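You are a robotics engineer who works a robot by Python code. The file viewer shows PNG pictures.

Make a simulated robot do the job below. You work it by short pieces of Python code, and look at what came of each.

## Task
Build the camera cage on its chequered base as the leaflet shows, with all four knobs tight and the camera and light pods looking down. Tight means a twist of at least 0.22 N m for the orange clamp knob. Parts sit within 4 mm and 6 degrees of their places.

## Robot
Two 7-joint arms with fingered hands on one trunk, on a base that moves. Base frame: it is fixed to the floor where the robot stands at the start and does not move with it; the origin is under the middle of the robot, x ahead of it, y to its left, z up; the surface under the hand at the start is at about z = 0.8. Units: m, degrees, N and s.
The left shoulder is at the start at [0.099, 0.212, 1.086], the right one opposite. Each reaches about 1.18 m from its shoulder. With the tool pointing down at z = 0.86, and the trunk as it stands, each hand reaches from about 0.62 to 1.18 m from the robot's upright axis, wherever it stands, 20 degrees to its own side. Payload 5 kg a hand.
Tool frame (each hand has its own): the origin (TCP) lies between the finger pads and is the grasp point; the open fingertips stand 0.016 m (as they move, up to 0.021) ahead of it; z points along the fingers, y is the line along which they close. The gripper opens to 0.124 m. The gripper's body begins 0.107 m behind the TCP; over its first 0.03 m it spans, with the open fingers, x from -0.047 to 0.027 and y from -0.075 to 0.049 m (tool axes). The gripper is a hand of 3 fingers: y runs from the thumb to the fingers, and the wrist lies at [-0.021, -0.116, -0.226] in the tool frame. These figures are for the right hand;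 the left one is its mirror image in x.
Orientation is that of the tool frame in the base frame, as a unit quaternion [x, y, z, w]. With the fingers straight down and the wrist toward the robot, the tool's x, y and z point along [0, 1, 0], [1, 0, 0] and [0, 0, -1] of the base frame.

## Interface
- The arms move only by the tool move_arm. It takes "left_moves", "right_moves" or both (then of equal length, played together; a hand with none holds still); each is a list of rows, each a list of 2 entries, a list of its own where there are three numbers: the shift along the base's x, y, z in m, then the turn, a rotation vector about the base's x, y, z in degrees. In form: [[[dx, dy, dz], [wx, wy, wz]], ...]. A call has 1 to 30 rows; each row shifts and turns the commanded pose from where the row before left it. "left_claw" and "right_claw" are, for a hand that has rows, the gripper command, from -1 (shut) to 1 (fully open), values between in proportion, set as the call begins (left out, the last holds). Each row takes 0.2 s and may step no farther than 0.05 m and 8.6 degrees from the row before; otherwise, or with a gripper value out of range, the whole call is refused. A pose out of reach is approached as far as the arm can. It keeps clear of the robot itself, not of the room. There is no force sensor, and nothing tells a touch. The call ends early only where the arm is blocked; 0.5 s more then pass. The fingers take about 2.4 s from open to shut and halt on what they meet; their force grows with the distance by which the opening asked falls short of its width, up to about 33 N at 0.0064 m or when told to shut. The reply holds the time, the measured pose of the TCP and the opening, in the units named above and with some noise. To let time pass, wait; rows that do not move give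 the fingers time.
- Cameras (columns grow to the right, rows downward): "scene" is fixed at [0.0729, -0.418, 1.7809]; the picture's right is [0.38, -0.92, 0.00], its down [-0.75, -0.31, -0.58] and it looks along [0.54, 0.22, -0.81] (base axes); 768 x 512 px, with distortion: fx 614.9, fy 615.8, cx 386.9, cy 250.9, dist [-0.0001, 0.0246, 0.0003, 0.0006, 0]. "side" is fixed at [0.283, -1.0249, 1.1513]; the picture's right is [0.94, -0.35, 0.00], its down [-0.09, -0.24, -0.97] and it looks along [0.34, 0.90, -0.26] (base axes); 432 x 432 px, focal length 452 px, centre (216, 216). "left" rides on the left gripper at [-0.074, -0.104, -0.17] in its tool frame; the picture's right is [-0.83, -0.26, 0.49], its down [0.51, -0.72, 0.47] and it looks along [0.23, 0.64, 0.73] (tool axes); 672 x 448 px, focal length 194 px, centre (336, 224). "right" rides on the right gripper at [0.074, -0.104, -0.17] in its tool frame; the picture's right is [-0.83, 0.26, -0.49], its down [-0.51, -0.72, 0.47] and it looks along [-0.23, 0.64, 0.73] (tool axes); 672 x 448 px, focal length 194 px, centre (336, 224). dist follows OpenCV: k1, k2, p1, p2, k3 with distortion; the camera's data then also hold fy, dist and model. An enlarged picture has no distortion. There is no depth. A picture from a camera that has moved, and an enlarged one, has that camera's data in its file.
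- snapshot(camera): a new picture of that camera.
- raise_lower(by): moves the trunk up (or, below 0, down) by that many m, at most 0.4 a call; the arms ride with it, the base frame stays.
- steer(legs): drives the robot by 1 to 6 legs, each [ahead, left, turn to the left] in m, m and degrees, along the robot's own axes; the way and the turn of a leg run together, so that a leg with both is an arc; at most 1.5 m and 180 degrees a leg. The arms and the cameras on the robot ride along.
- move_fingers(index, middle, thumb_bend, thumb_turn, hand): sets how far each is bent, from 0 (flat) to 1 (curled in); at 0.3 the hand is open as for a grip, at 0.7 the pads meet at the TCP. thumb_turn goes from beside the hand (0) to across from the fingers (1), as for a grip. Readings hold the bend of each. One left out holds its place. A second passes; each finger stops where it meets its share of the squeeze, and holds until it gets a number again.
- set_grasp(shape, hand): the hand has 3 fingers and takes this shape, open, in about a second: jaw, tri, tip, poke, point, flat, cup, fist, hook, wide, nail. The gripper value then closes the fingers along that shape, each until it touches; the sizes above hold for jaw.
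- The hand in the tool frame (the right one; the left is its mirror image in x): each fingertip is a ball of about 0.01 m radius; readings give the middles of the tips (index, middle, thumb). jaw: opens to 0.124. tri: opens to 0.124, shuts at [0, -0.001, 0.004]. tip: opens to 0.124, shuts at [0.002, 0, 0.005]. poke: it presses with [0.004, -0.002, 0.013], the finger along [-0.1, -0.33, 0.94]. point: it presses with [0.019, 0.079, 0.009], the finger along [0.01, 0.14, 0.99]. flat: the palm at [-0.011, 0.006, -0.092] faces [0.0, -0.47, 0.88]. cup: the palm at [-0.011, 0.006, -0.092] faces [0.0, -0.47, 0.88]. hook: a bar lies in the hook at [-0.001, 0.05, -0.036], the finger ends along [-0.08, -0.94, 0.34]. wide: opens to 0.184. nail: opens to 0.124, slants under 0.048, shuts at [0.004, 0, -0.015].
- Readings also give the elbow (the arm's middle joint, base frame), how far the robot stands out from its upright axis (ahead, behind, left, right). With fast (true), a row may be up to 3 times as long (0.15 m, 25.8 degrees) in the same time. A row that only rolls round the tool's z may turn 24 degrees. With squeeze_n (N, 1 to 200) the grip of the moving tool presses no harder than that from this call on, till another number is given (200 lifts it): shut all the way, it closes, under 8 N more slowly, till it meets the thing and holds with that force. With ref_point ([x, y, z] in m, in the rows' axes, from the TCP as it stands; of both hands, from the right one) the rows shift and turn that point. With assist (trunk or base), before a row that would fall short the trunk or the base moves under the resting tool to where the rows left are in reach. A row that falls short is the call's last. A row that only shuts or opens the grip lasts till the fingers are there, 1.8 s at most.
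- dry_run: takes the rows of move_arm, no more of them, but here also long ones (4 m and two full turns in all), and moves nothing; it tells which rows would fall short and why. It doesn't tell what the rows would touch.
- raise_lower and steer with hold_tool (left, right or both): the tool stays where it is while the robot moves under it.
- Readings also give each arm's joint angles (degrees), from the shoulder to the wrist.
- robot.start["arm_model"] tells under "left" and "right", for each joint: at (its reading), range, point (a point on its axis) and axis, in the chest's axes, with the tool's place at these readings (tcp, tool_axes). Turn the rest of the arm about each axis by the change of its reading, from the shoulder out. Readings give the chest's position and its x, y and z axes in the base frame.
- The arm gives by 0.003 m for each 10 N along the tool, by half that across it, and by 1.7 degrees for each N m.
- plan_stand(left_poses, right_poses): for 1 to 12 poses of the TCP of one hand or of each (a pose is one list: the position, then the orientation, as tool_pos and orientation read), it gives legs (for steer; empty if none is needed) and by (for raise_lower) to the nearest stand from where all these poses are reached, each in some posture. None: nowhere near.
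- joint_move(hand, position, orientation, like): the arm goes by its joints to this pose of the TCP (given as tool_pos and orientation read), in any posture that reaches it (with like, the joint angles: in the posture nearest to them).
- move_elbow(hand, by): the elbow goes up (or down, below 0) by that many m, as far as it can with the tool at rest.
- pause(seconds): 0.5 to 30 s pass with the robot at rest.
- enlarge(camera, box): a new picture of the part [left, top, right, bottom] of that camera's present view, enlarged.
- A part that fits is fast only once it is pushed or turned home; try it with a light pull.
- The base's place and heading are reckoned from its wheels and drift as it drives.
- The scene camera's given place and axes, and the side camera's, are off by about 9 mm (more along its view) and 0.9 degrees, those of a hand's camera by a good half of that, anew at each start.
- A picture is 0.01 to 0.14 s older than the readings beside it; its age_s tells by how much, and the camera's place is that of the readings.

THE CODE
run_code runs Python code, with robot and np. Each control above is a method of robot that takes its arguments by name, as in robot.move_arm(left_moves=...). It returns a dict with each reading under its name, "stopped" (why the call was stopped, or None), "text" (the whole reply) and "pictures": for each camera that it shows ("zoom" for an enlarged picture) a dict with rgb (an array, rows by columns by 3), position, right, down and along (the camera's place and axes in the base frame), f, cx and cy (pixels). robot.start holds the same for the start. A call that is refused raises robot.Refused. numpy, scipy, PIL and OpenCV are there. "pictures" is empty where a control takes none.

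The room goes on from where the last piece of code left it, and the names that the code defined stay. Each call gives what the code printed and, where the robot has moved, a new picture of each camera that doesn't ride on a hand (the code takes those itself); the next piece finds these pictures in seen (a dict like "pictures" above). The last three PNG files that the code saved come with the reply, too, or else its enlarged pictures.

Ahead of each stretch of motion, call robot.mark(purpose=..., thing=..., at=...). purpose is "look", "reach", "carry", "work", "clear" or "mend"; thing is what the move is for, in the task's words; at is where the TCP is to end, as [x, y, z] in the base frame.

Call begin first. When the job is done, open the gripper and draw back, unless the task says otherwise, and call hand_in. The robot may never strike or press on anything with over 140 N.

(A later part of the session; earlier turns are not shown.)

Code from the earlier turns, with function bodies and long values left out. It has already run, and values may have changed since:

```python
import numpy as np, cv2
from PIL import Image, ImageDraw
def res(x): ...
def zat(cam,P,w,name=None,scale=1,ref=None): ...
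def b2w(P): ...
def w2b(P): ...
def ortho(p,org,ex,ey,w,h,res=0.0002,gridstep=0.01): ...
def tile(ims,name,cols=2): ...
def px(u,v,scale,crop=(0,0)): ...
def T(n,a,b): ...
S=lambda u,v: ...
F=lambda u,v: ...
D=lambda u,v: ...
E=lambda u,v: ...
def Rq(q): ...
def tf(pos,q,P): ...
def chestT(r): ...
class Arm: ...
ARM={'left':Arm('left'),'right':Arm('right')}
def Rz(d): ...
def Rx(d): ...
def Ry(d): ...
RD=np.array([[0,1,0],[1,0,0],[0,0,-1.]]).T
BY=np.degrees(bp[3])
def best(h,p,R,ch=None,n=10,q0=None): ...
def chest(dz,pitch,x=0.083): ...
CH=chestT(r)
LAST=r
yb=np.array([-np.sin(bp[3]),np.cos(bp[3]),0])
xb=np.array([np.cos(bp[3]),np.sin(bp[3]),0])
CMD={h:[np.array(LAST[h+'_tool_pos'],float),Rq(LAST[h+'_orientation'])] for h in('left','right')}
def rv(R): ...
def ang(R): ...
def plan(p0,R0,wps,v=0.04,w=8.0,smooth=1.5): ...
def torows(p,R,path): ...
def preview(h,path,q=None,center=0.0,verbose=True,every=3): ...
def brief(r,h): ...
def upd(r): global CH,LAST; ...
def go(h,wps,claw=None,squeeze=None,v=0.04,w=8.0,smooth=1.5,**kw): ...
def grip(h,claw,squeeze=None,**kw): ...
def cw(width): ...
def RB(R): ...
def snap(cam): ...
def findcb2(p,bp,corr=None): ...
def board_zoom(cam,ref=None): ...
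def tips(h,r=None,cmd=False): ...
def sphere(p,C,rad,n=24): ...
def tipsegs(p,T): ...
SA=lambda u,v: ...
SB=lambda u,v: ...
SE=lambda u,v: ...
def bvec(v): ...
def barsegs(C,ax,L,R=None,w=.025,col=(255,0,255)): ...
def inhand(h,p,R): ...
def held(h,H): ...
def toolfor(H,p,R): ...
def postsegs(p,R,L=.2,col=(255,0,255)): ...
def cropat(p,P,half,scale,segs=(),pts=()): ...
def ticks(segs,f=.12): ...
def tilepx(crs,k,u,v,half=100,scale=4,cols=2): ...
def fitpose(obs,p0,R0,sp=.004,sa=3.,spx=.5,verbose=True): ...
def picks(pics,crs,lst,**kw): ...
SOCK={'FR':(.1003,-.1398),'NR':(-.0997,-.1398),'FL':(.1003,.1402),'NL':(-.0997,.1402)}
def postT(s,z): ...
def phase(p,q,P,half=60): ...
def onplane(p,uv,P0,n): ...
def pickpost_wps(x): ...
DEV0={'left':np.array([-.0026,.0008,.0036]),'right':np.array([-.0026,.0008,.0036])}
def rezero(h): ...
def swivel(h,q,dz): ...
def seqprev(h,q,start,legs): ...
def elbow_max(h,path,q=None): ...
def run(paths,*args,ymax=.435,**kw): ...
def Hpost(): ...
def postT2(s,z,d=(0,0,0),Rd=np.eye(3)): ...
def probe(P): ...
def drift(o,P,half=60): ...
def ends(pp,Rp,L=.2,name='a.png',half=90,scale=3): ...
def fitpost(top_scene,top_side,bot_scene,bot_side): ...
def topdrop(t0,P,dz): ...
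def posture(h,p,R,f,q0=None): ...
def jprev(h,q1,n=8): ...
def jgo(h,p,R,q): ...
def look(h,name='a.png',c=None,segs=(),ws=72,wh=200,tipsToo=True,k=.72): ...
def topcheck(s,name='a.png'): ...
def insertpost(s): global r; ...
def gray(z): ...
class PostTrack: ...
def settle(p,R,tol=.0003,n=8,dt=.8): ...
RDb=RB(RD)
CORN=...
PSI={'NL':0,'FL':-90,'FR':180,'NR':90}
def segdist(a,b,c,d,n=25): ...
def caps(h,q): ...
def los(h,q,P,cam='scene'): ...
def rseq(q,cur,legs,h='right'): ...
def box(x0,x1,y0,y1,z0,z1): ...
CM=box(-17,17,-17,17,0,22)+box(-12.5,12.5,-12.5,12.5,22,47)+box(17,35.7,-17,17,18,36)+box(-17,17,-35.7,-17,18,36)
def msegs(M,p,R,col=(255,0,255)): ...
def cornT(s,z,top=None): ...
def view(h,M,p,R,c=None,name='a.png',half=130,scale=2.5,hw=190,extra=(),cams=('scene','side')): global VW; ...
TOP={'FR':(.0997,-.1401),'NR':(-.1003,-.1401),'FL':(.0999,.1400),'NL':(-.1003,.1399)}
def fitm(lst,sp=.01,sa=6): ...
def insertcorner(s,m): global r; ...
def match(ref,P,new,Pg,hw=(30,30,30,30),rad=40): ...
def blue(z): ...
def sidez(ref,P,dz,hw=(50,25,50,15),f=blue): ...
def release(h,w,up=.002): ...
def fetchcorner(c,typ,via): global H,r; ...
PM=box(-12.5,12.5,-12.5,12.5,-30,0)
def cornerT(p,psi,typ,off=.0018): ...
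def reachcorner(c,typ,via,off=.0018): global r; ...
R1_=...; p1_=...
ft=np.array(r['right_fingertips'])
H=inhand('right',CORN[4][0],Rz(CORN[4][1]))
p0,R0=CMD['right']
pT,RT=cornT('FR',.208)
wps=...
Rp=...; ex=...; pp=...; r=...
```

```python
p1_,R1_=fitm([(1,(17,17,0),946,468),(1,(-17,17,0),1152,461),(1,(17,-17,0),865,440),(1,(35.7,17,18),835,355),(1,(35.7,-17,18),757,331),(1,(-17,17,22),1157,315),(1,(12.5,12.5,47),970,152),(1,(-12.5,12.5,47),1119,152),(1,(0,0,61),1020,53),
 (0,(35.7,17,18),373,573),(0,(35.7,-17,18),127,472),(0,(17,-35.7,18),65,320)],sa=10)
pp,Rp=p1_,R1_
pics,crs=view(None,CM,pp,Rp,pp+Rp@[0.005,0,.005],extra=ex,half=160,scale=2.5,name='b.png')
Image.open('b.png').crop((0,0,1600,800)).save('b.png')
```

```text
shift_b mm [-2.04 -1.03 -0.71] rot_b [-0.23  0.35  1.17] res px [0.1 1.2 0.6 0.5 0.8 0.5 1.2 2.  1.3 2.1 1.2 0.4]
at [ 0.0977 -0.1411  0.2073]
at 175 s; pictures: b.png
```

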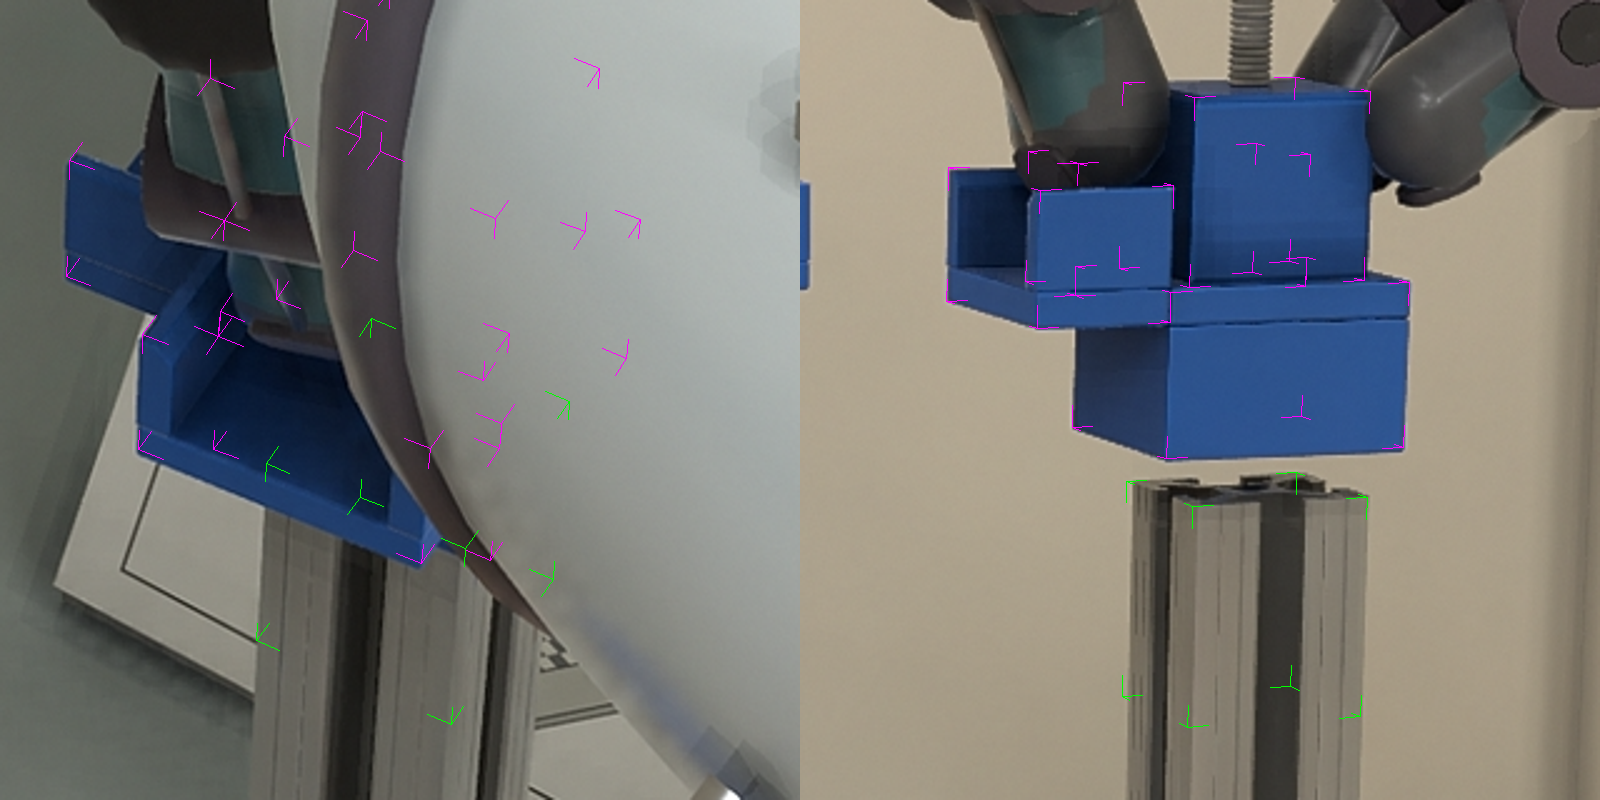

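```python
TOP['FR']=(.1001,-.1399)
H=inhand('right',p1_,R1_)
z=insertcorner('FR',(17,17,0))
pp,Rp=b2w([*TOP['FR'],.182]),RB(Rz(PSI['FR'])); pics,crs=view('right',CM,pp,Rp,pp+Rp@[.005,-.005,.02],half=150,scale=650/300); print(r['right_fingertips'])
```

```text
right t 176.3 stop None pos_b [ 0.1    -0.1359  0.2436] dev [-1.7  1.4  4.4] [-0.1  0.1 -0. ] w 0.0212 q [106.3, 51.8, -98.7, 110.1, 51.5, -69.9, 75.8] elb_b [-0.233 -0.537  0.53 ]
z 0.19486779309876034 [ 0.0027 -0.     -0.0124] 0.99
right t 177.4 stop None pos_b [ 0.0978 -0.136   0.2314] dev [-3.9  1.6  7.2] [-0.2 -0.1  0.1] w 0.0213 q [105.1, 51.7, -98.8, 109.9, 50.2, -69.2, 76.4] elb_b [-0.232 -0.539  0.522]
z 0.18246552402176586 [ 0.0025  0.     -0.0248] 0.99
[[0.0079, 0.0188, 0.0057], [-0.0156, 0.0203, 0.0044], [-0.0001, -0.0206, 0.003]]
at 177 s; pictures: scene, side, a.png
```

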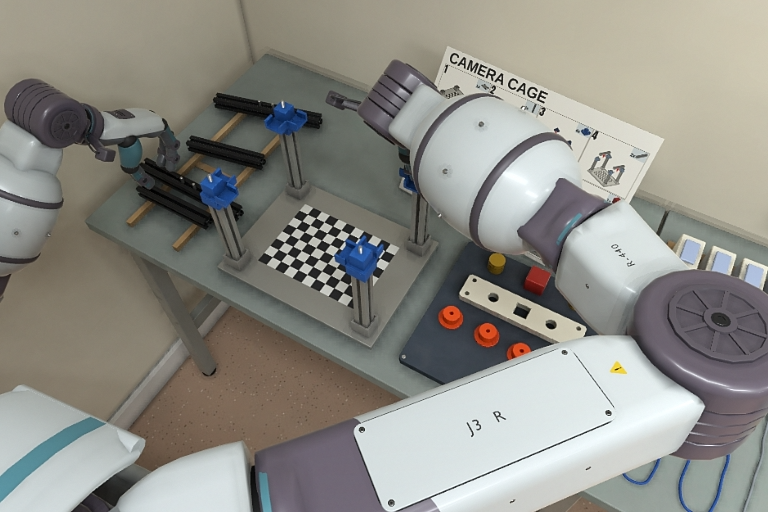

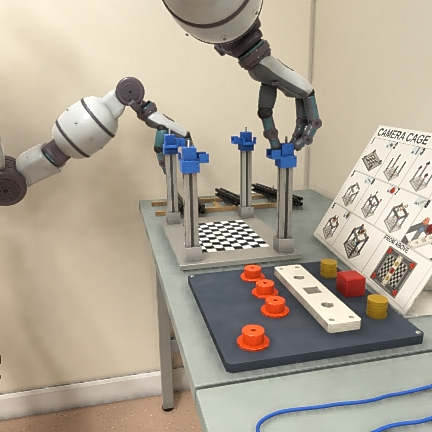

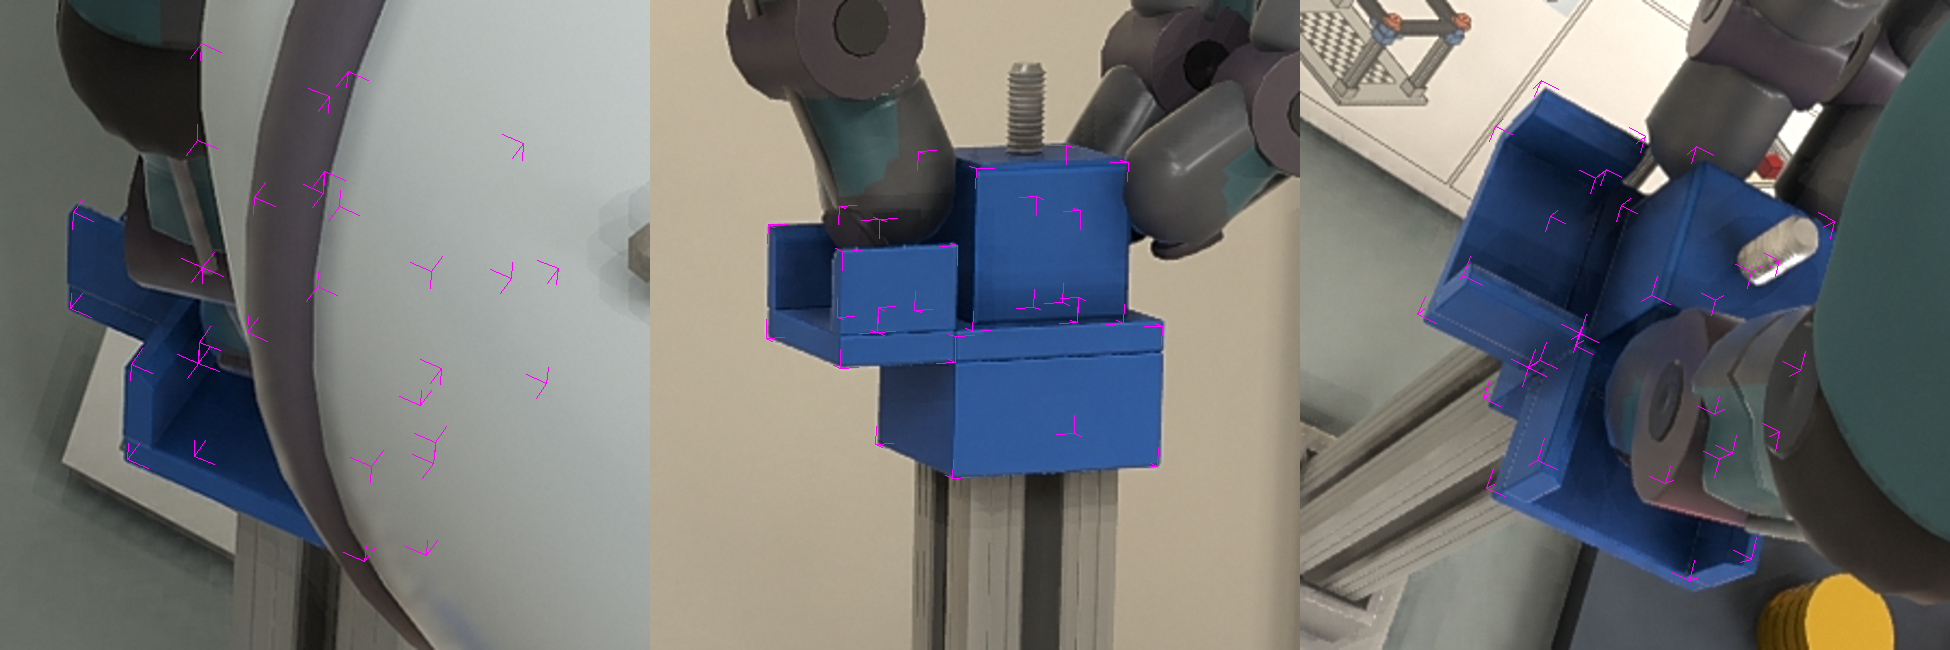

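```python
p0,R0=CMD['right']; pk=np.array([.612,-.36,1.14])
wps=[(p0+[0,0,.005],R0,.004,2),(p0+[0,0,.05],R0,.025),(pk,Rz(75)@RD)]
rseq(np.radians(LAST['right_joint angles']),CMD['right'],[('park',wps)])
robot.mark(purpose='clear',thing='blue corner piece on the far right post',at=pk.tolist())
r=go('right',wps,claw=cw(.038))
z=zat('scene',b2w([.09,.33,.024]),260)
ortho(z,b2w([.09,.33,.024]),-yb,xb,.32,.42,res=.00035).save('a.png')
e=robot.snapshot(camera='left')['pictures']['left']; Image.fromarray(e['rgb']).resize((1344,896),Image.LANCZOS).save('b.png')
```

```text
park marg 31 err 0.000 [109  74 -92 103 120 -67 -51] elb [ 0.2  -0.66  1.35] los palm 0.060 | palm 0.099
right t 182.1 stop None pos_b [-0.0092 -0.3007  0.3318] dev [-2.4  2.5  4.8] [ 0.1 -0.4 -0.1] w 0.0374 q [110.5, 74.6, -92.0, 104.3, 119.5, -66.5, -50.6] elb_b [-0.382 -0.655  0.54 ]
at 182 s; pictures: scene, side, a.png, b.png
```

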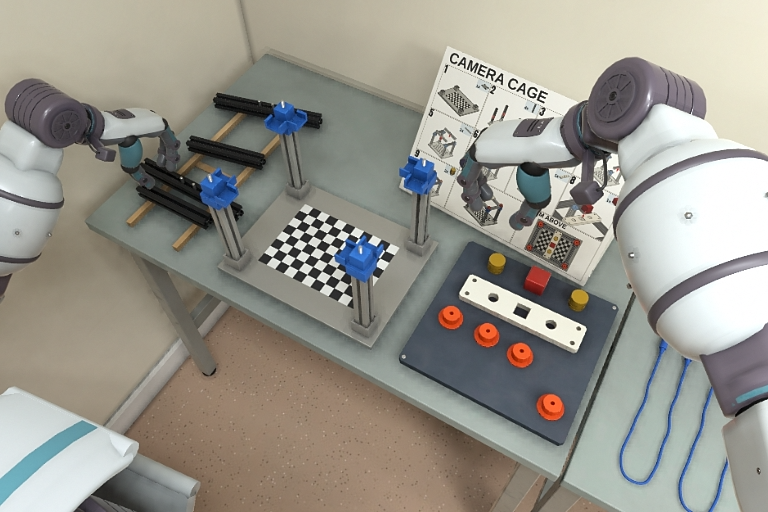

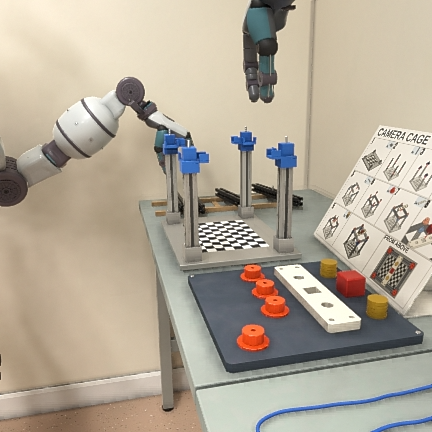

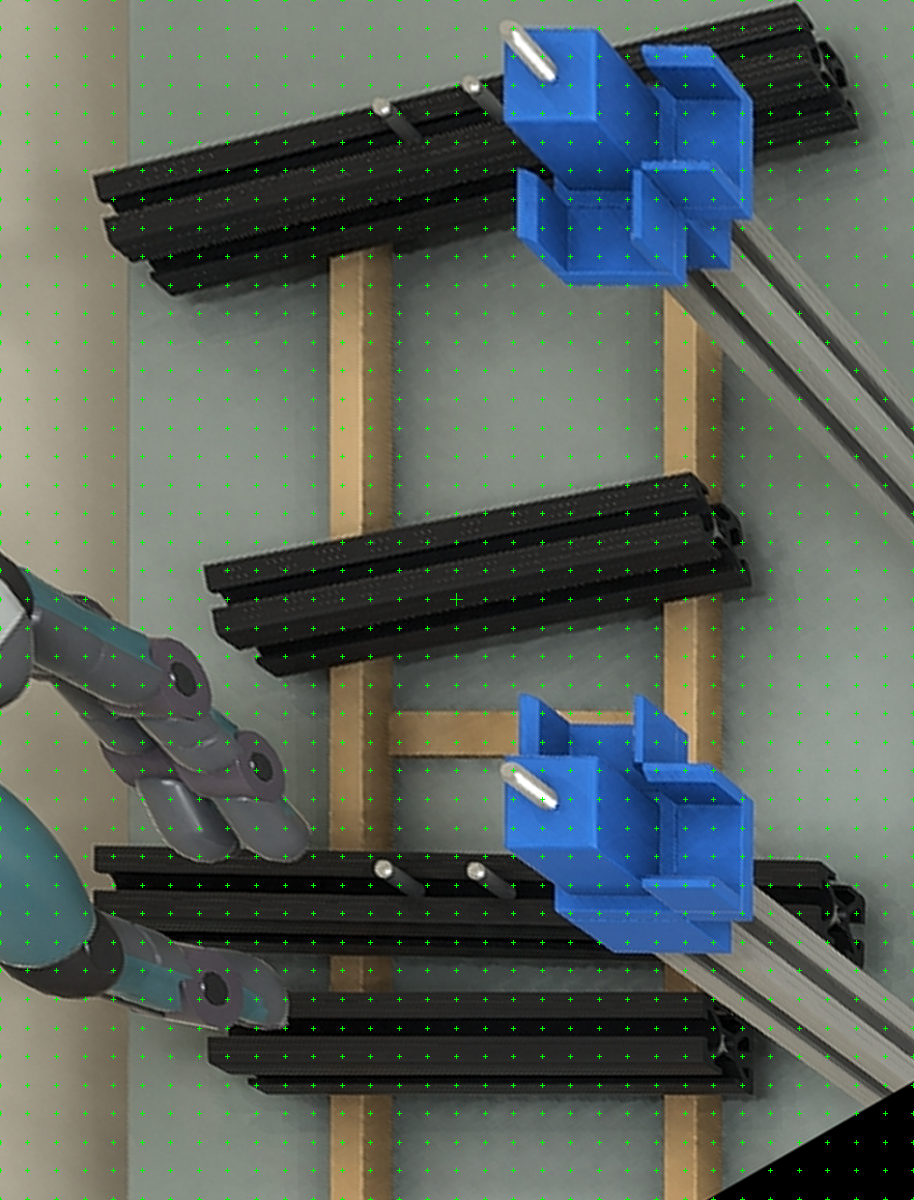

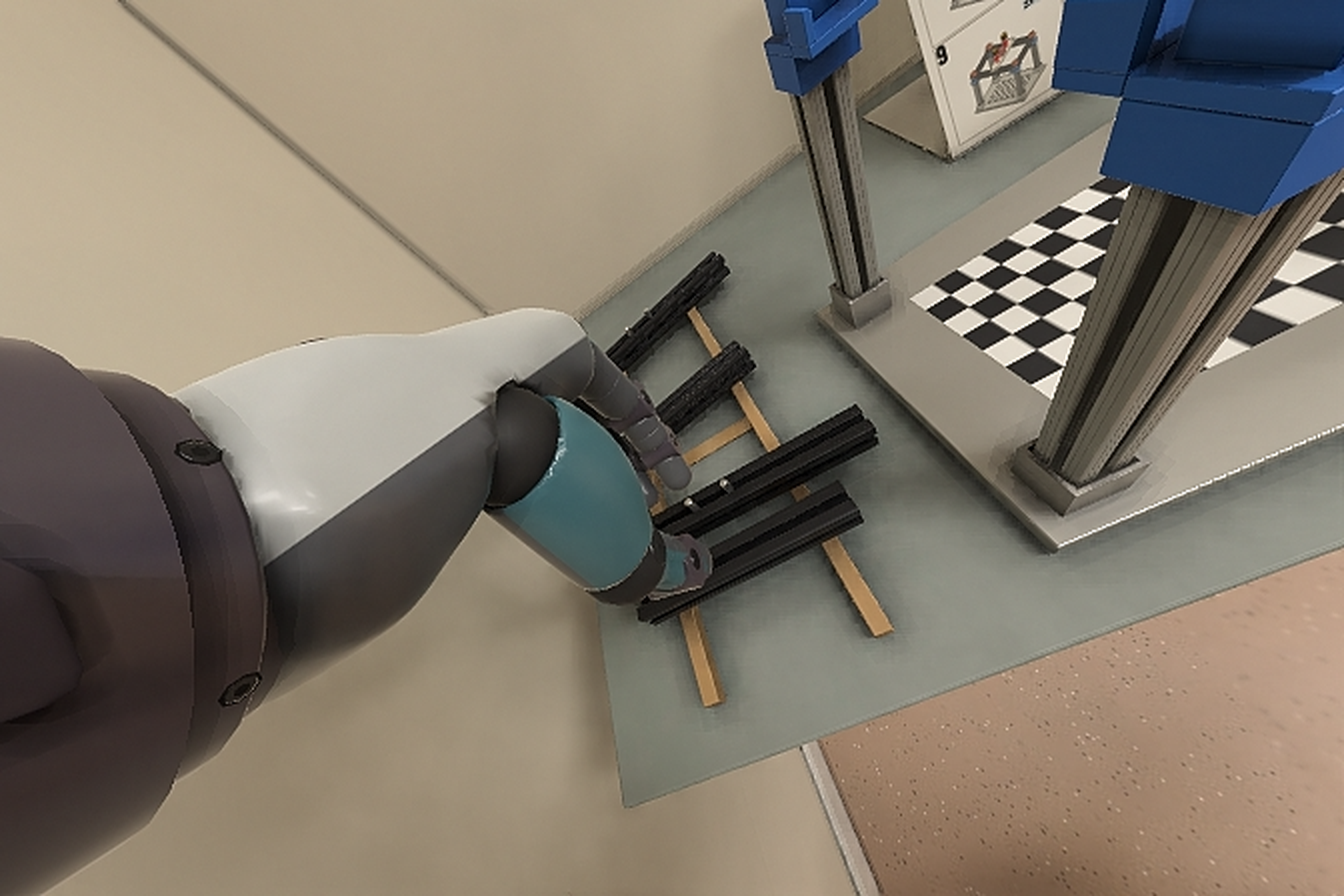

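```python
RAIL={'b1':(-.0596,.33,0.),'b2':(-.0115,.3296,-1.2),'b4':(.1059,.331,10.8),'b7':(.2566,.3312,13.9)}
print(LAST['left_joint angles'], np.round(np.degrees(ARM['left'].lo)) if hasattr(ARM['left'],'lo') else ARM['left'].__dict__.keys())
for j in robot.start['arm_model']['left']['joints'] if 'joints' in robot.start['arm_model']['left'] else []: print(j)
def RY(a): return Rz(BY+a)@RD
def lseq(q,cur,legs,h='left'):
    for n,wps in legs:
        path=plan(*cur,wps); ms=[];es=[];m=-9
        for p,R in path:
            q,e=ARM[h].ik(p,R,q,CH,n=12); ms.append(ARM[h].marg(q)); es.append(e); P=w2b(ARM[h].fk(q,CH,True)[2]); m=max(m,P[3][1],P[4][1],P[5][1])
        cur=path[-1]
        print('  ',n,'marg %d err %.3f ymax %.2f'%(min(ms),max(es),m),np.round(np.degrees(q)).astype(int),'elb',np.round(P[3],2),'wr',np.round(P[5],2),'los',los(h,q,cur[0]-[0,0,.01]))
    return q
q0=np.radians(LAST['left_joint angles'])
for s1 in(-90,90):
  for s2 in (-90,90):
    print(s1,s2)
    lseq(q0,CMD['left'],[('b1',[(b2w([-.074,.326,.0185]),RDb)]),('R',[(b2w([-.074,.326,.29]),RDb),(b2w([0,-.14,.29]),RY(s1)),(b2w([0,-.14,.2235]),RY(s1))]),
      ('b4',[(b2w([0,-.14,.29]),RY(s1)),(b2w([.106,.30,.29]),RY(10.8)),(b2w([.106,.33,.0185]),RY(10.8))]),('L',[(b2w([.106,.33,.29]),RY(10.8)),(b2w([0,.14,.29]),RY(s2)),(b2w([0,.14,.2235]),RY(s2))])])
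```

```text
[26.8, 21.1, -0.6, 118.9, 23.0, -90.4, 4.9] [ -66.  -23. -147.    2. -164. -115. -172.]
-90 -90
   b1 marg 26 err 0.000 ymax 0.38 [ 20  19  -2 114  20 -79   3] elb [-0.6   0.36  0.08] wr [-0.19  0.35  0.24] los cam 0.048
   R marg 2 err 0.000 ymax 0.40 [  61   -3  -34   88   56 -100  -41] elb [-0.29  0.19  0.21] wr [ 0.02 -0.02  0.45] los palm 0.027
   b4 marg 10 err 0.000 ymax 0.36 [ 41  17 -13  88  12 -74  16] elb [-0.44  0.35  0.13] wr [-0.01  0.33  0.24] los cam 0.028
   L marg 2 err 0.000 ymax 0.39 [  57   16  -20   94   69 -110  -53] elb [-0.33  0.35  0.2 ] wr [0.02 0.26 0.45] los palm 0.029
-90 90
   b1 marg 26 err 0.000 ymax 0.38 [ 20  19  -2 114  20 -79   3] elb [-0.6   0.36  0.08] wr [-0.19  0.35  0.24] los cam 0.048
   R marg 2 err 0.000 ymax 0.40 [  61   -3  -34   88   56 -100  -41] elb [-0.29  0.19  0.21] wr [ 0.02 -0.02  0.45] los palm 0.027
   b4 marg 10 err 0.000 ymax 0.36 [ 41  17 -13  88  12 -74  16] elb [-0.44  0.35  0.13] wr [-0.01  0.33  0.24] los cam 0.028
   L marg 0 err 0.056 ymax 0.38 [  44  -23   -9  101  -65 -115   61] elb [-0.39  0.03  0.16] wr [-0.04  0.03  0.43] los neck -0.044
90 -90
   b1 marg 26 err 0.000 ymax 0.38 [ 20  19  -2 114  20 -79   3] elb [-0.6   0.36  0.08] wr [-0.19  0.35  0.24] los cam 0.048
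   R marg 0 err 0.000 ymax 0.50 [ 109   -8 -104   74   87 -113  163] elb [-0.17  0.15  0.54] wr [-0.02 -0.26  0.45] los wrist 0.036
   b4 marg 0 err 0.000 ymax 0.56 [ 100   43 -117   88   43  -42   79] elb [-0.33  0.54  0.47] wr [-0.01  0.33  0.24] los cam 0.028
   L marg 29 err 0.000 ymax 0.58 [106  43 -99  94 120 -57 -57] elb [-0.31  0.54  0.52] wr [0.02 0.26 0.45] los palm 0.029
90 90
   b1 marg 26 err 0.000 ymax 0.38 [ 20  19  -2 114  20 -79   3] elb [-0.6   0.36  0.08] wr [-0.19  0.35  0.24] los cam 0.048
   R marg 0 err 0.000 ymax 0.50 [ 109   -8 -104   74   87 -113  163] elb [-0.17  0.15  0.54] wr [-0.02 -0.26  0.45] los wrist 0.036
   b4 marg 0 err 0.000 ymax 0.56 [ 100   43 -117   88   43  -42   79] elb [-0.33  0.54  0.47] wr [-0.01  0.33  0.24] los cam 0.028
   L marg 5 err 0.000 ymax 0.57 [ 113   22 -109   98   80 -107  157] elb [-0.22  0.4   0.57] wr [-0.02  0.02  0.45] los wrist 0.038
at 182 s; pictures: none, as the robot has not moved
```

```python
A=ARM['left']
print(np.round(np.degrees(A.lo)),np.round(np.degrees(A.hi)))
print(np.round(w2b(A.fk(q0,CH,True)[2]),3))
print(LAST['text'])
```

```text
[ -66.  -23. -147.    2. -164. -115. -172.] [170. 147. 147. 144. 164. 115. 172.]
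[[-0.64   0.11   0.527]
 [-0.65   0.193  0.527]
 [-0.631  0.248  0.395]
 [-0.551  0.379  0.096]
 [-0.418  0.381  0.156]
 [-0.181  0.355  0.339]
 [-0.148  0.355  0.295]]
t: 182.1
left_tool_pos: [0.6341, 0.2787, 0.9269]
left_orientation: [0.75, 0.662, 0.001, 0.002]
left_grip_width: 0.03
left_shape: jaw
left_bend: [0.6, 0.6, 0.6, 1.0]
left_fingertips: [[-0.0081, 0.025, 0.005], [0.0163, 0.0246, 0.0054], [-0.0008, -0.0272, 0.004]]
left_joint angles: [26.8, 21.1, -0.6, 118.9, 23.0, -90.4, 4.9]
left_elbow: [0.1588, 0.3846, 0.9062]
right_tool_pos: [0.6096, -0.3575, 1.1448]
right_orientation: [0.131, 0.991, 0.001, 0.003]
right_grip_width: 0.0374
right_shape: jaw
right_bend: [0.57, 0.58, 0.58, 1.0]
right_fingertips: [[0.008, 0.0285, 0.0052], [-0.0163, 0.0277, 0.0048], [-0.0003, -0.0303, 0.0043]]
right_joint angles: [110.5, 74.6, -92.0, 104.3, 119.5, -66.5, -50.6]
right_elbow: [0.1952, -0.6627, 1.3532]
right joints allow a turn about the tool's z of: [200.0, -140.0]
trunk travel left (down, up): [-0.525, 0.038]
robot x, y, heading: [0.0016, 0.0003, -0.1]
stands out: [0.71, 0.26, 0.462, 0.742]
chest position: [0.0159, 0.0006, 1.3451]
chest axes: [[0.963, 0.0, -0.2694], [0.0, 1.0, 0.0], [0.2694, 0.0, 0.963]]
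at 182 s; pictures: none, as the robot has not moved
```

```python
import copy
OBS=[(b2w([*SOCK[s],0]),b2w([*SOCK[s],.228]),.026) for s in SOCK]+[(b2w([x,-.14,.217]),b2w([x,.14,.217]),.018) for x in(-.1,.1)]+[(b2w([-.1,y,.217]),b2w([.1,y,.217]),.018) for y in(-.14,.14)]
def clear(h,q,skip=('palm',)):
    d=[(segdist(a,b,c,e)-r_-r2,n) for n,a,b,r_ in caps(h,q) if n not in skip for c,e,r2 in OBS]; return min(d)
AL=copy.copy(ARM['left']); AL.lo=AL.lo.copy(); AL.lo[1]=np.radians(11); AL.lo[5]=np.radians(-110)
def lseq(q,cur,legs,h='left',A=None):
    A=A or AL
    for n,wps in legs:
        if n=='elbow':
            q=swivel(h,q,wps); P=w2b(A.fk(q,CH,True)[2]); print('   elbow',wps,np.round(np.degrees(q)).astype(int),'elb',np.round(P[3],2),'clear %.3f %s'%clear(h,q)); continue
        path=plan(*cur,wps); ms=[];es=[];m=-9;cl=(9,'')
        for p,R in path:
            q,e=A.ik(p,R,q,CH,n=12); ms.append(ARM[h].marg(q)); es.append(e); P=w2b(A.fk(q,CH,True)[2]); m=max(m,P[3][1],P[4][1],P[5][1]); cl=min(cl,clear(h,q))
        cur=path[-1]
        print('  ',n,'marg %d err %.3f ymax %.2f'%(min(ms),max(es),m),'clear %.3f %s'%cl,np.round(np.degrees(q)).astype(int),'elb',np.round(P[3],2),'wr',np.round(P[5],2),'los',los(h,q,cur[0]-[0,0,.01]))
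    return q
q=lseq(q0,CMD['left'],[('b1',[(b2w([-.074,.326,.0185]),RDb)]),('up',[(b2w([-.074,.326,.20]),RDb),(b2w([-.04,.26,.285]),RY(-10))]),('R',[(b2w([0,-.14,.275]),RY(-90)),(b2w([0,-.14,.2235]),RY(-90))]),
      ('back',[(b2w([0,-.14,.275]),RY(-90)),(b2w([.09,.20,.29]),RY(0))]),('b4',[(b2w([.106,.33,.2]),RY(10.8)),(b2w([.106,.33,.0185]),RY(10.8))]),('L',[(b2w([.106,.33,.2]),RY(10.8)),(b2w([.05,.26,.285]),RY(-10)),(b2w([0,.14,.275]),RY(-90)),(b2w([0,.14,.2235]),RY(-90))])])
```

```text
b1 marg 26 err 0.000 ymax 0.38 clear 0.095 cam [ 20  19  -2 114  20 -79   3] elb [-0.6   0.36  0.08] wr [-0.19  0.35  0.24] los cam 0.048
   up marg 5 err 0.000 ymax 0.39 clear 0.096 cam [  47   19   -7  122   31 -110    7] elb [-0.41  0.38  0.16] wr [-0.15  0.3   0.51] los palm 0.057
   R marg 5 err 0.000 ymax 0.37 clear 0.042 bulge [ 76  11 -59  88  78 -79 -32] elb [-0.24  0.31  0.31] wr [ 0.02 -0.02  0.45] los palm 0.027
   back marg 26 err 0.000 ymax 0.49 clear 0.052 bulge [ 75  36 -49 104  43 -88  41] elb [-0.33  0.49  0.34] wr [-0.03  0.22  0.52] los cam 0.054
   b4 marg 27 err 0.000 ymax 0.53 clear 0.067 cam [ 57  40 -51  88  30 -63  44] elb [-0.42  0.51  0.25] wr [-0.01  0.33  0.24] los cam 0.028
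   L marg 28 err 0.000 ymax 0.55 clear 0.067 cam [ 72  35 -50  94  92 -85 -49] elb [-0.33  0.49  0.32] wr [0.02 0.26 0.45] los palm 0.029
at 182 s; pictures: none, as the robot has not moved
```

```python
def railpose(n,z=.0115): x,y,a=RAIL[n]; return b2w([x,y,z]),RB(Rz(a))
def RM(L): return box(-12.5,12.5,-L/2,L/2,-12.5,12.5)
RS,RL=RM(173.8),RM(253.8)
a,b,e=look('left',segs=ticks(msegs(RS,*railpose('b1'))))
print(DEV0)
```

```text
{'left': array([-0.0026,  0.0008,  0.0036]), 'right': array([-0.0026,  0.0008,  0.0036])}
at 182 s; pictures: a.png
```

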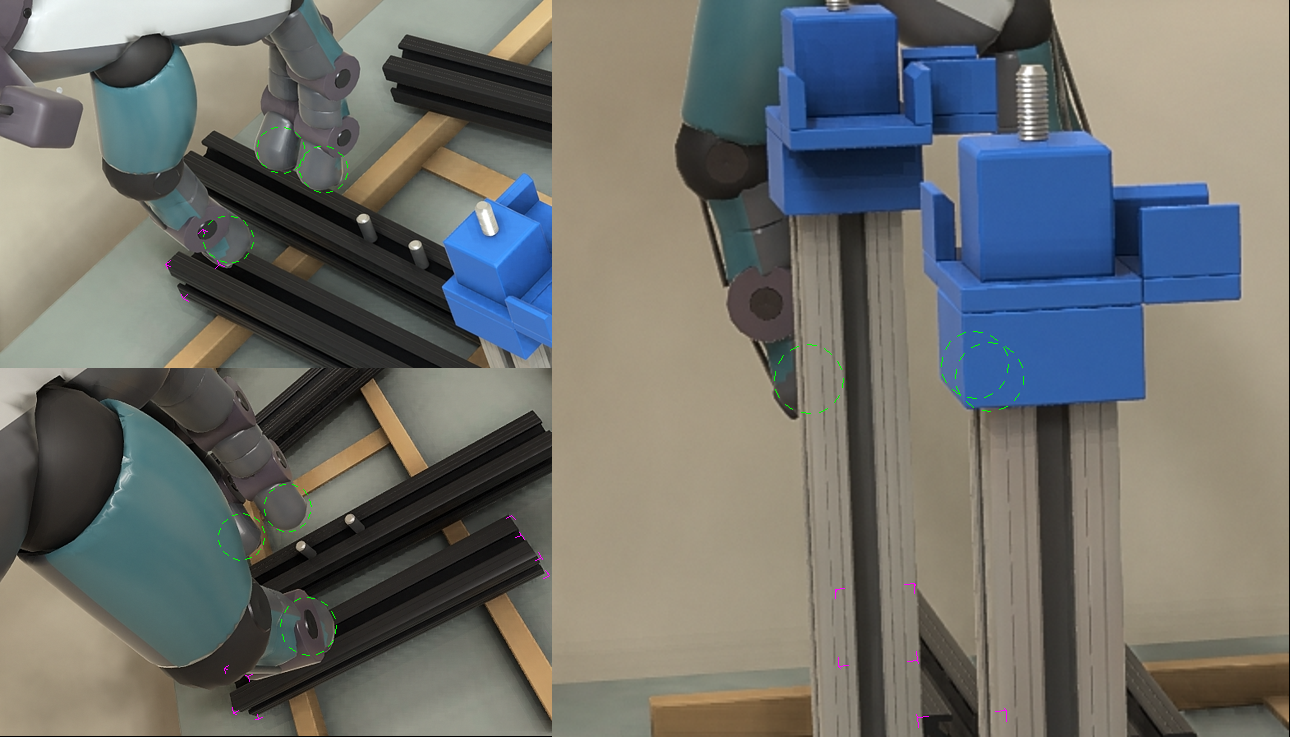

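```python
g=b2w([-.075,.3255,.0185])
robot.mark(purpose='reach',thing='first short black rail',at=g.tolist())
r=go('left',[(b2w([-.0611,.3255,.048]),RDb,.02),(b2w([-.0611,.3255,.031]),RDb,.008),(b2w([-.075,.3255,.028]),RDb,.005),(g,RDb,.005)],smooth=1)
r=grip('left',-1,squeeze=8); print(r['left_fingertips'])
a,b,e=look('left',segs=ticks(msegs(RS,b2w([-.075,.33,.0115]),RB(np.eye(3)))),wh=260)
z=zat('scene',b2w([-.05,.33,.024]),200)
ortho(z,b2w([-.05,.33,.024]),-yb,xb,.30,.14,res=.00025).save('b.png')
```

```text
left t 184.8 stop None pos_b [-0.0786  0.3295  0.0222] dev [-3.1  4.4  3.7] [-0.2 -0.3  0. ] w 0.03 q [19.4, 20.0, -1.5, 114.9, 20.4, -79.3, 3.3] elb_b [-0.604  0.362  0.081]
left t 186.2 stop None pos_b [-0.0783  0.3295  0.0221] dev [-2.8  4.4  3.6] [-0.2 -0.3  0. ] w 0.0223 q [19.4, 20.0, -1.5, 114.9, 20.4, -79.3, 3.3] elb_b [-0.604  0.362  0.081]
[[-0.0089, 0.0209, 0.005], [0.0146, 0.0225, 0.0042], [0.0006, -0.0198, 0.0028]]
at 186 s; pictures: scene, side, a.png, b.png
```

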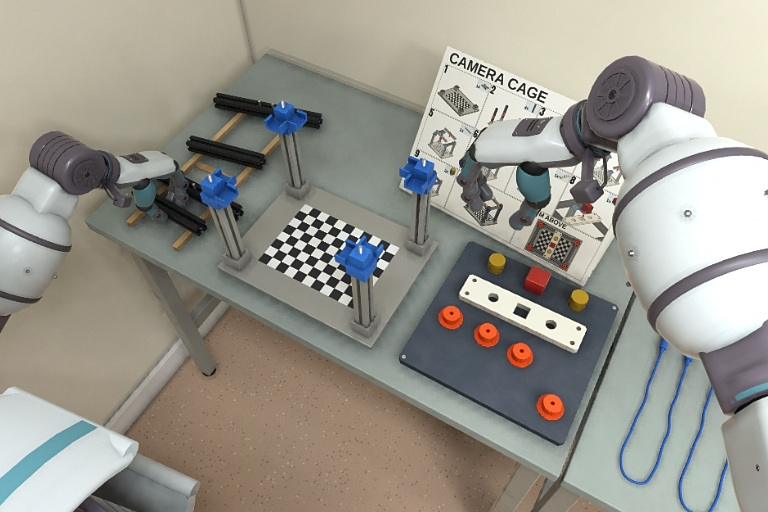

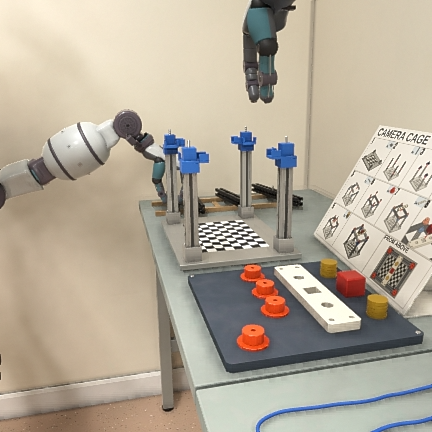

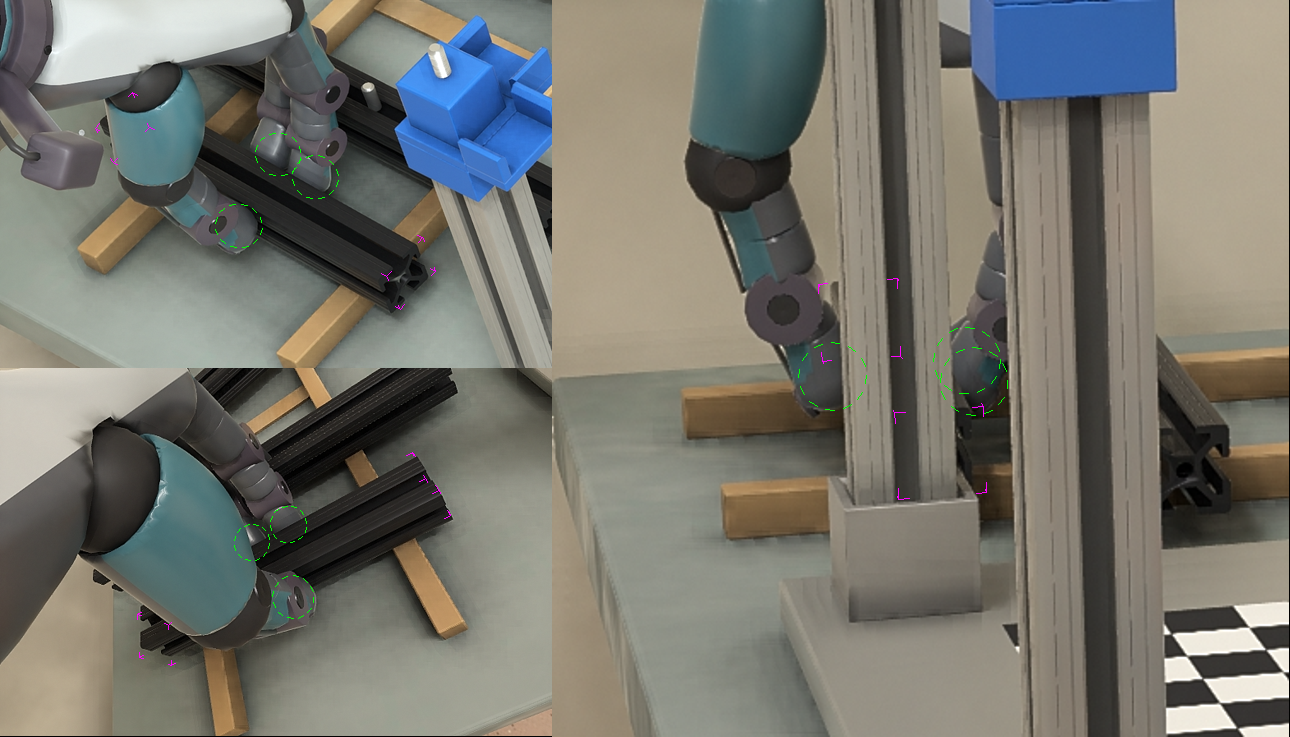

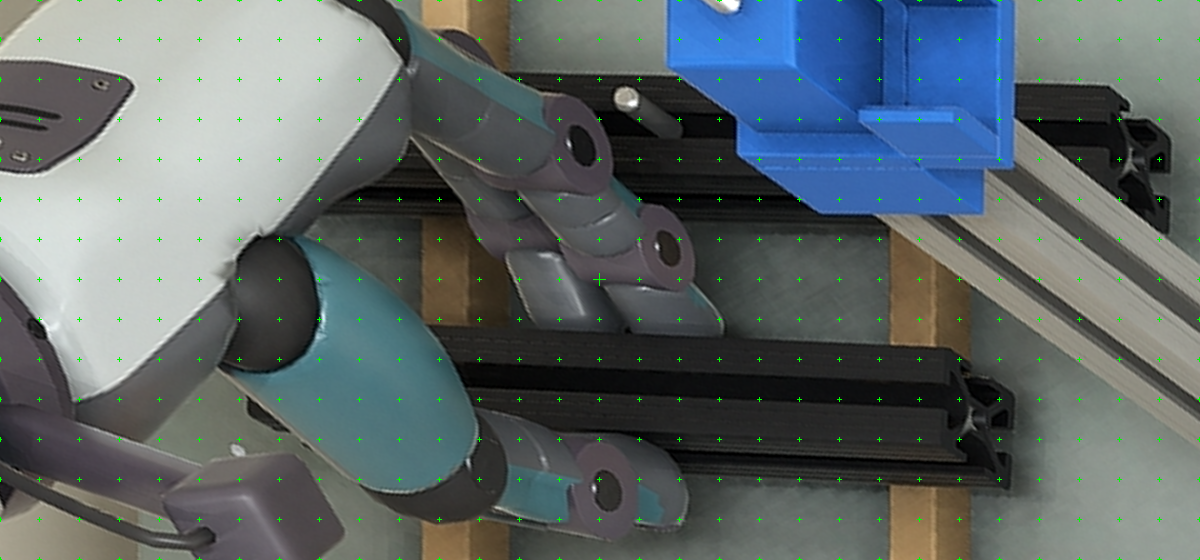

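```python
HL=inhand('left',b2w([-.0765,.33,.0115]),RB(Rz(-2.7)))
def railT(x,y,z,a): return toolfor(HL,b2w([x,y,z]),RB(Rz(a)))
pT,RT=railT(0,-.1401,.247,-90)
p0,R0=CMD['left']
wps=[(p0+[0,0,.02],R0,.012),(p0+[0,0,.18],R0),(b2w([-.04,.26,.285]),RY(-10)),(pT+bvec([0,.04,.028]),Rz(5)@RT),(pT+[0,0,.015],RT,.025),(pT,RT,.012)]
q=lseq(np.radians(LAST['left_joint angles']),CMD['left'],[('R',wps)])
robot.mark(purpose='carry',thing='first short black rail into the right cradles',at=railT(0,-.1401,.2165,-90)[0].tolist())
r=go('left',wps,v=.035,w=7); print(r['left_fingertips'], 'clear',clear('left',np.radians(r['left_joint angles'])))
def cornersegs(names,col=(0,255,0)): return [s_ for s in names for s_ in ticks(msegs(CM,b2w([*TOP[s],.182]),RB(Rz(PSI[s])),col))]
def viewends(h,M,p,R,L,extra=(),name='a.png',half=110,scale=3.,dz=-.01,cams=('scene','side')):
    global VW
    ims=[];crs=[];pics=[]
    for cam in cams:
        for s in(-1,1):
            c=p+R@np.array([0,s*L/2,dz]); z=zat(cam,c,{'scene':128,'side':72}.get(cam,112)); im,cr=cropat(z,c,half,scale,segs=ticks(msegs(M,p,R))+list(extra)); ims.append(im); crs.append(cr); pics.append(z)
    tile(ims,name,2); VW=dict(half=half,scale=scale,cols=2); return pics,crs
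pp,Rp=held('left',HL); pics,crs=viewends('left',RS,pp,Rp,.174,half=130,scale=2.5)
```

```text
R marg 5 err 0.000 ymax 0.39 clear 0.051 bulge [ 77  11 -58  91  77 -81 -27] elb [-0.23  0.31  0.32] wr [ 0.01 -0.03  0.48] los palm 0.029
left t 191.6 stop None pos_b [-0.0069 -0.1406  0.258 ] dev [-2.3  1.5  4. ] [0.  0.  0.1] w 0.0224 q [71.7, 7.6, -49.8, 91.2, 71.3, -87.6, -28.8] elb_b [-0.247  0.281  0.284]
[[-0.0091, 0.0196, 0.0049], [0.0163, 0.0228, 0.0042], [0.0006, -0.0198, 0.0028]] clear (np.float64(0.039598901708507245), 'fore')
at 192 s; pictures: scene, side, a.png
```

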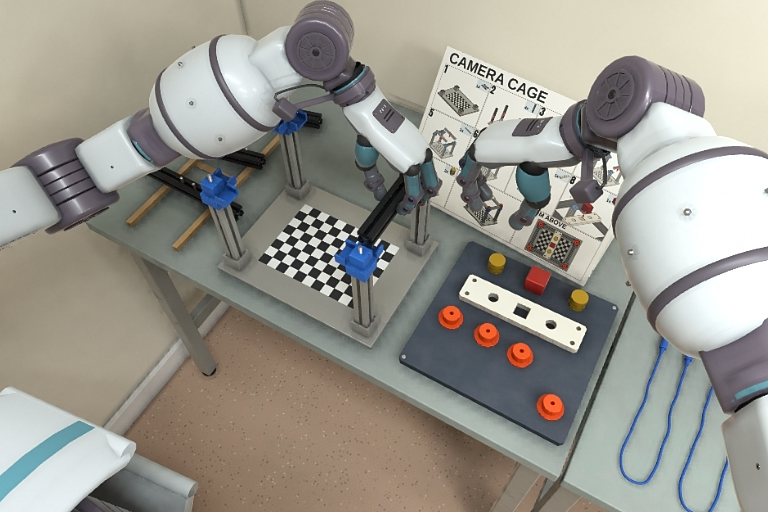

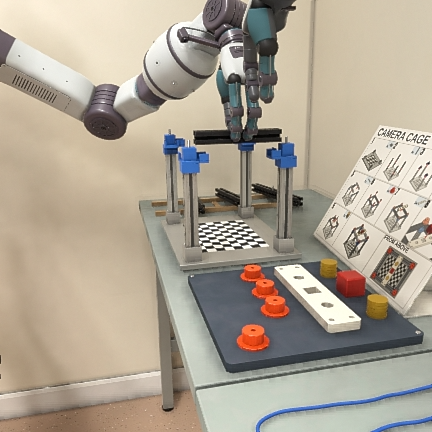

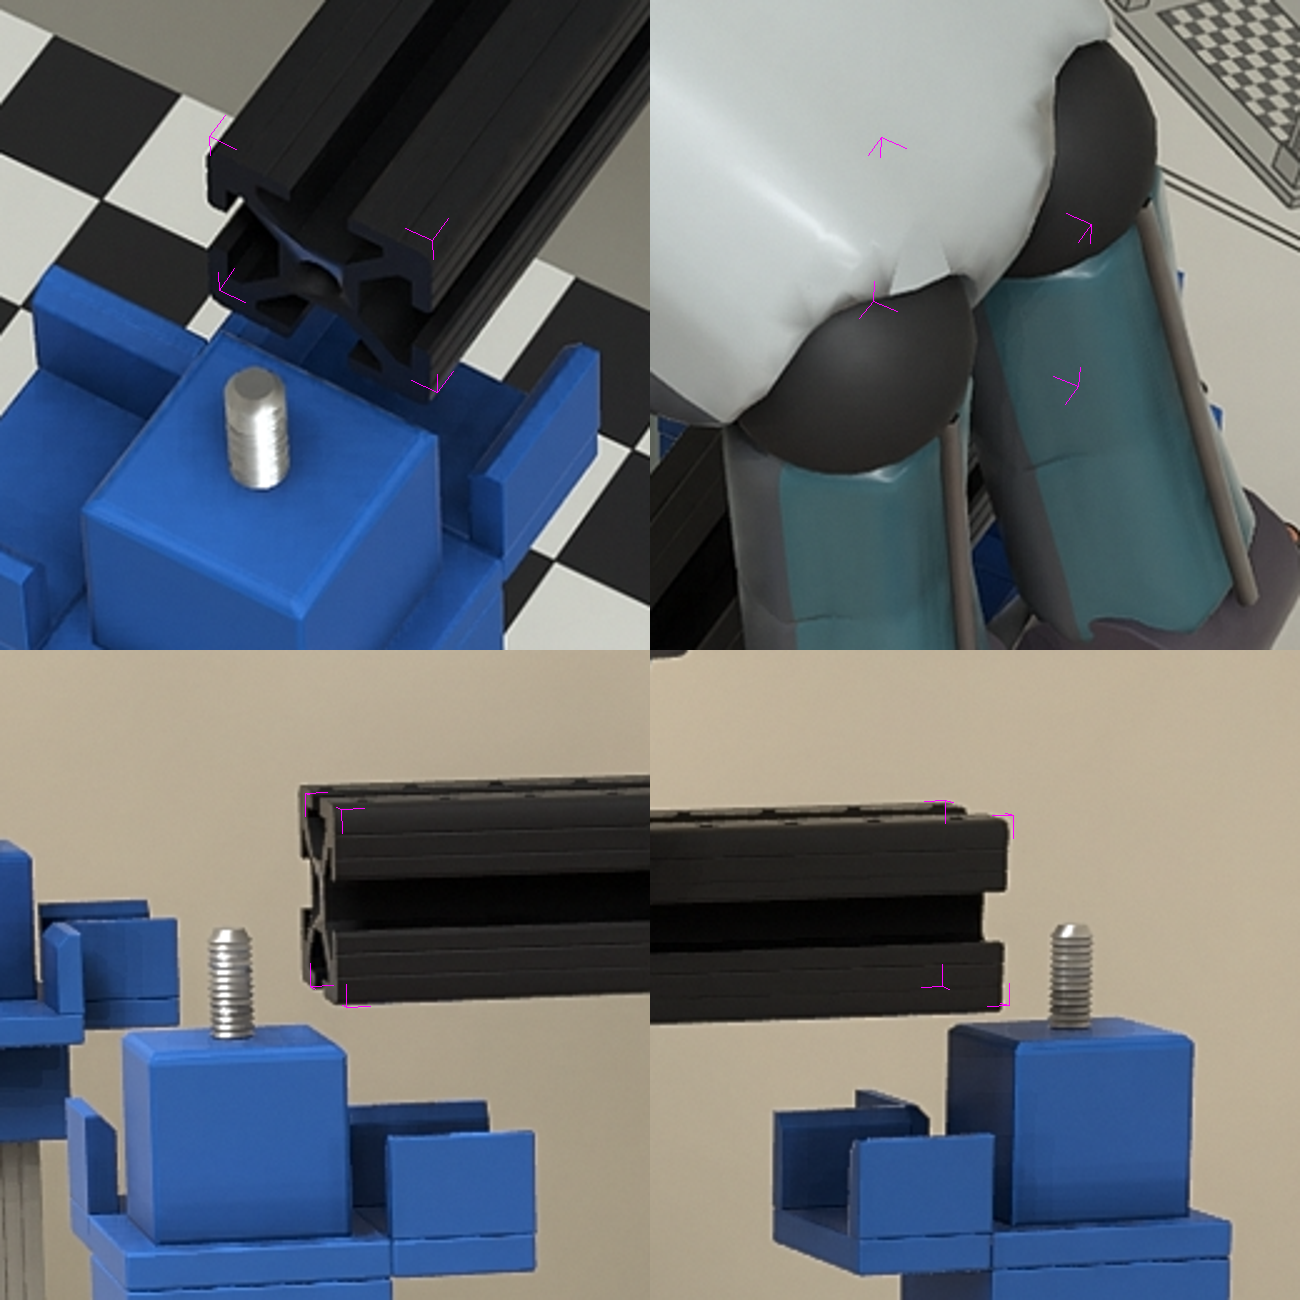

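```python
p1_,R1_=fitm([(0,(-12.5,-86.9,12.5),206,150),(0,(12.5,-86.9,12.5),431,257),(0,(12.5,-86.9,-12.5),432,404),(0,(-12.5,-86.9,-12.5),211,297),
 (2,(12.5,-86.9,12.5),334,802),(2,(12.5,-86.9,-12.5),339,1004),(2,(-12.5,-86.9,12.5),299,785),(3,(12.5,86.9,12.5),1009,818),(3,(12.5,86.9,-12.5),1002,1011)],sa=4)
def railtop(cam,p,R,L,name,w=.06,res=.00015,ww=260):
    c=p+R@[0,0,.0125]; z=zat(cam,c,ww); im=ortho(z,c,R[:,1],-R[:,0],L+.05,w,res=res,gridstep=0); d=ImageDraw.Draw(im); W,Hh=im.size
    for k in range(0,W,16):
        for s in(-1,1): d.line([k,Hh/2+s*.0125/res-.5,k+4,Hh/2+s*.0125/res-.5],fill=(255,0,255))
    for s in(-1,1): d.line([W/2+s*L/2/res-.5,Hh/2-.0125/res,W/2+s*L/2/res-.5,Hh/2+.0125/res],fill=(255,0,255))
    im=Image.fromarray((255*(np.asarray(im)/255.)**.55).astype(np.uint8)); return im
tile([railtop('scene',p1_,R1_,.1738,None,ww=200),railtop('left',p1_,R1_,.1738,None,ww=400)],'b.png',1)
```

```text
shift_b mm [-1.59 -1.36  0.35] rot_b [ 0.95  0.27 -0.52] res px [2.5 1.8 0.2 1.2 2.2 2.1 1.5 0.5 0.4]
at [-0.0016 -0.1415  0.2474]
at 192 s; pictures: b.png
```

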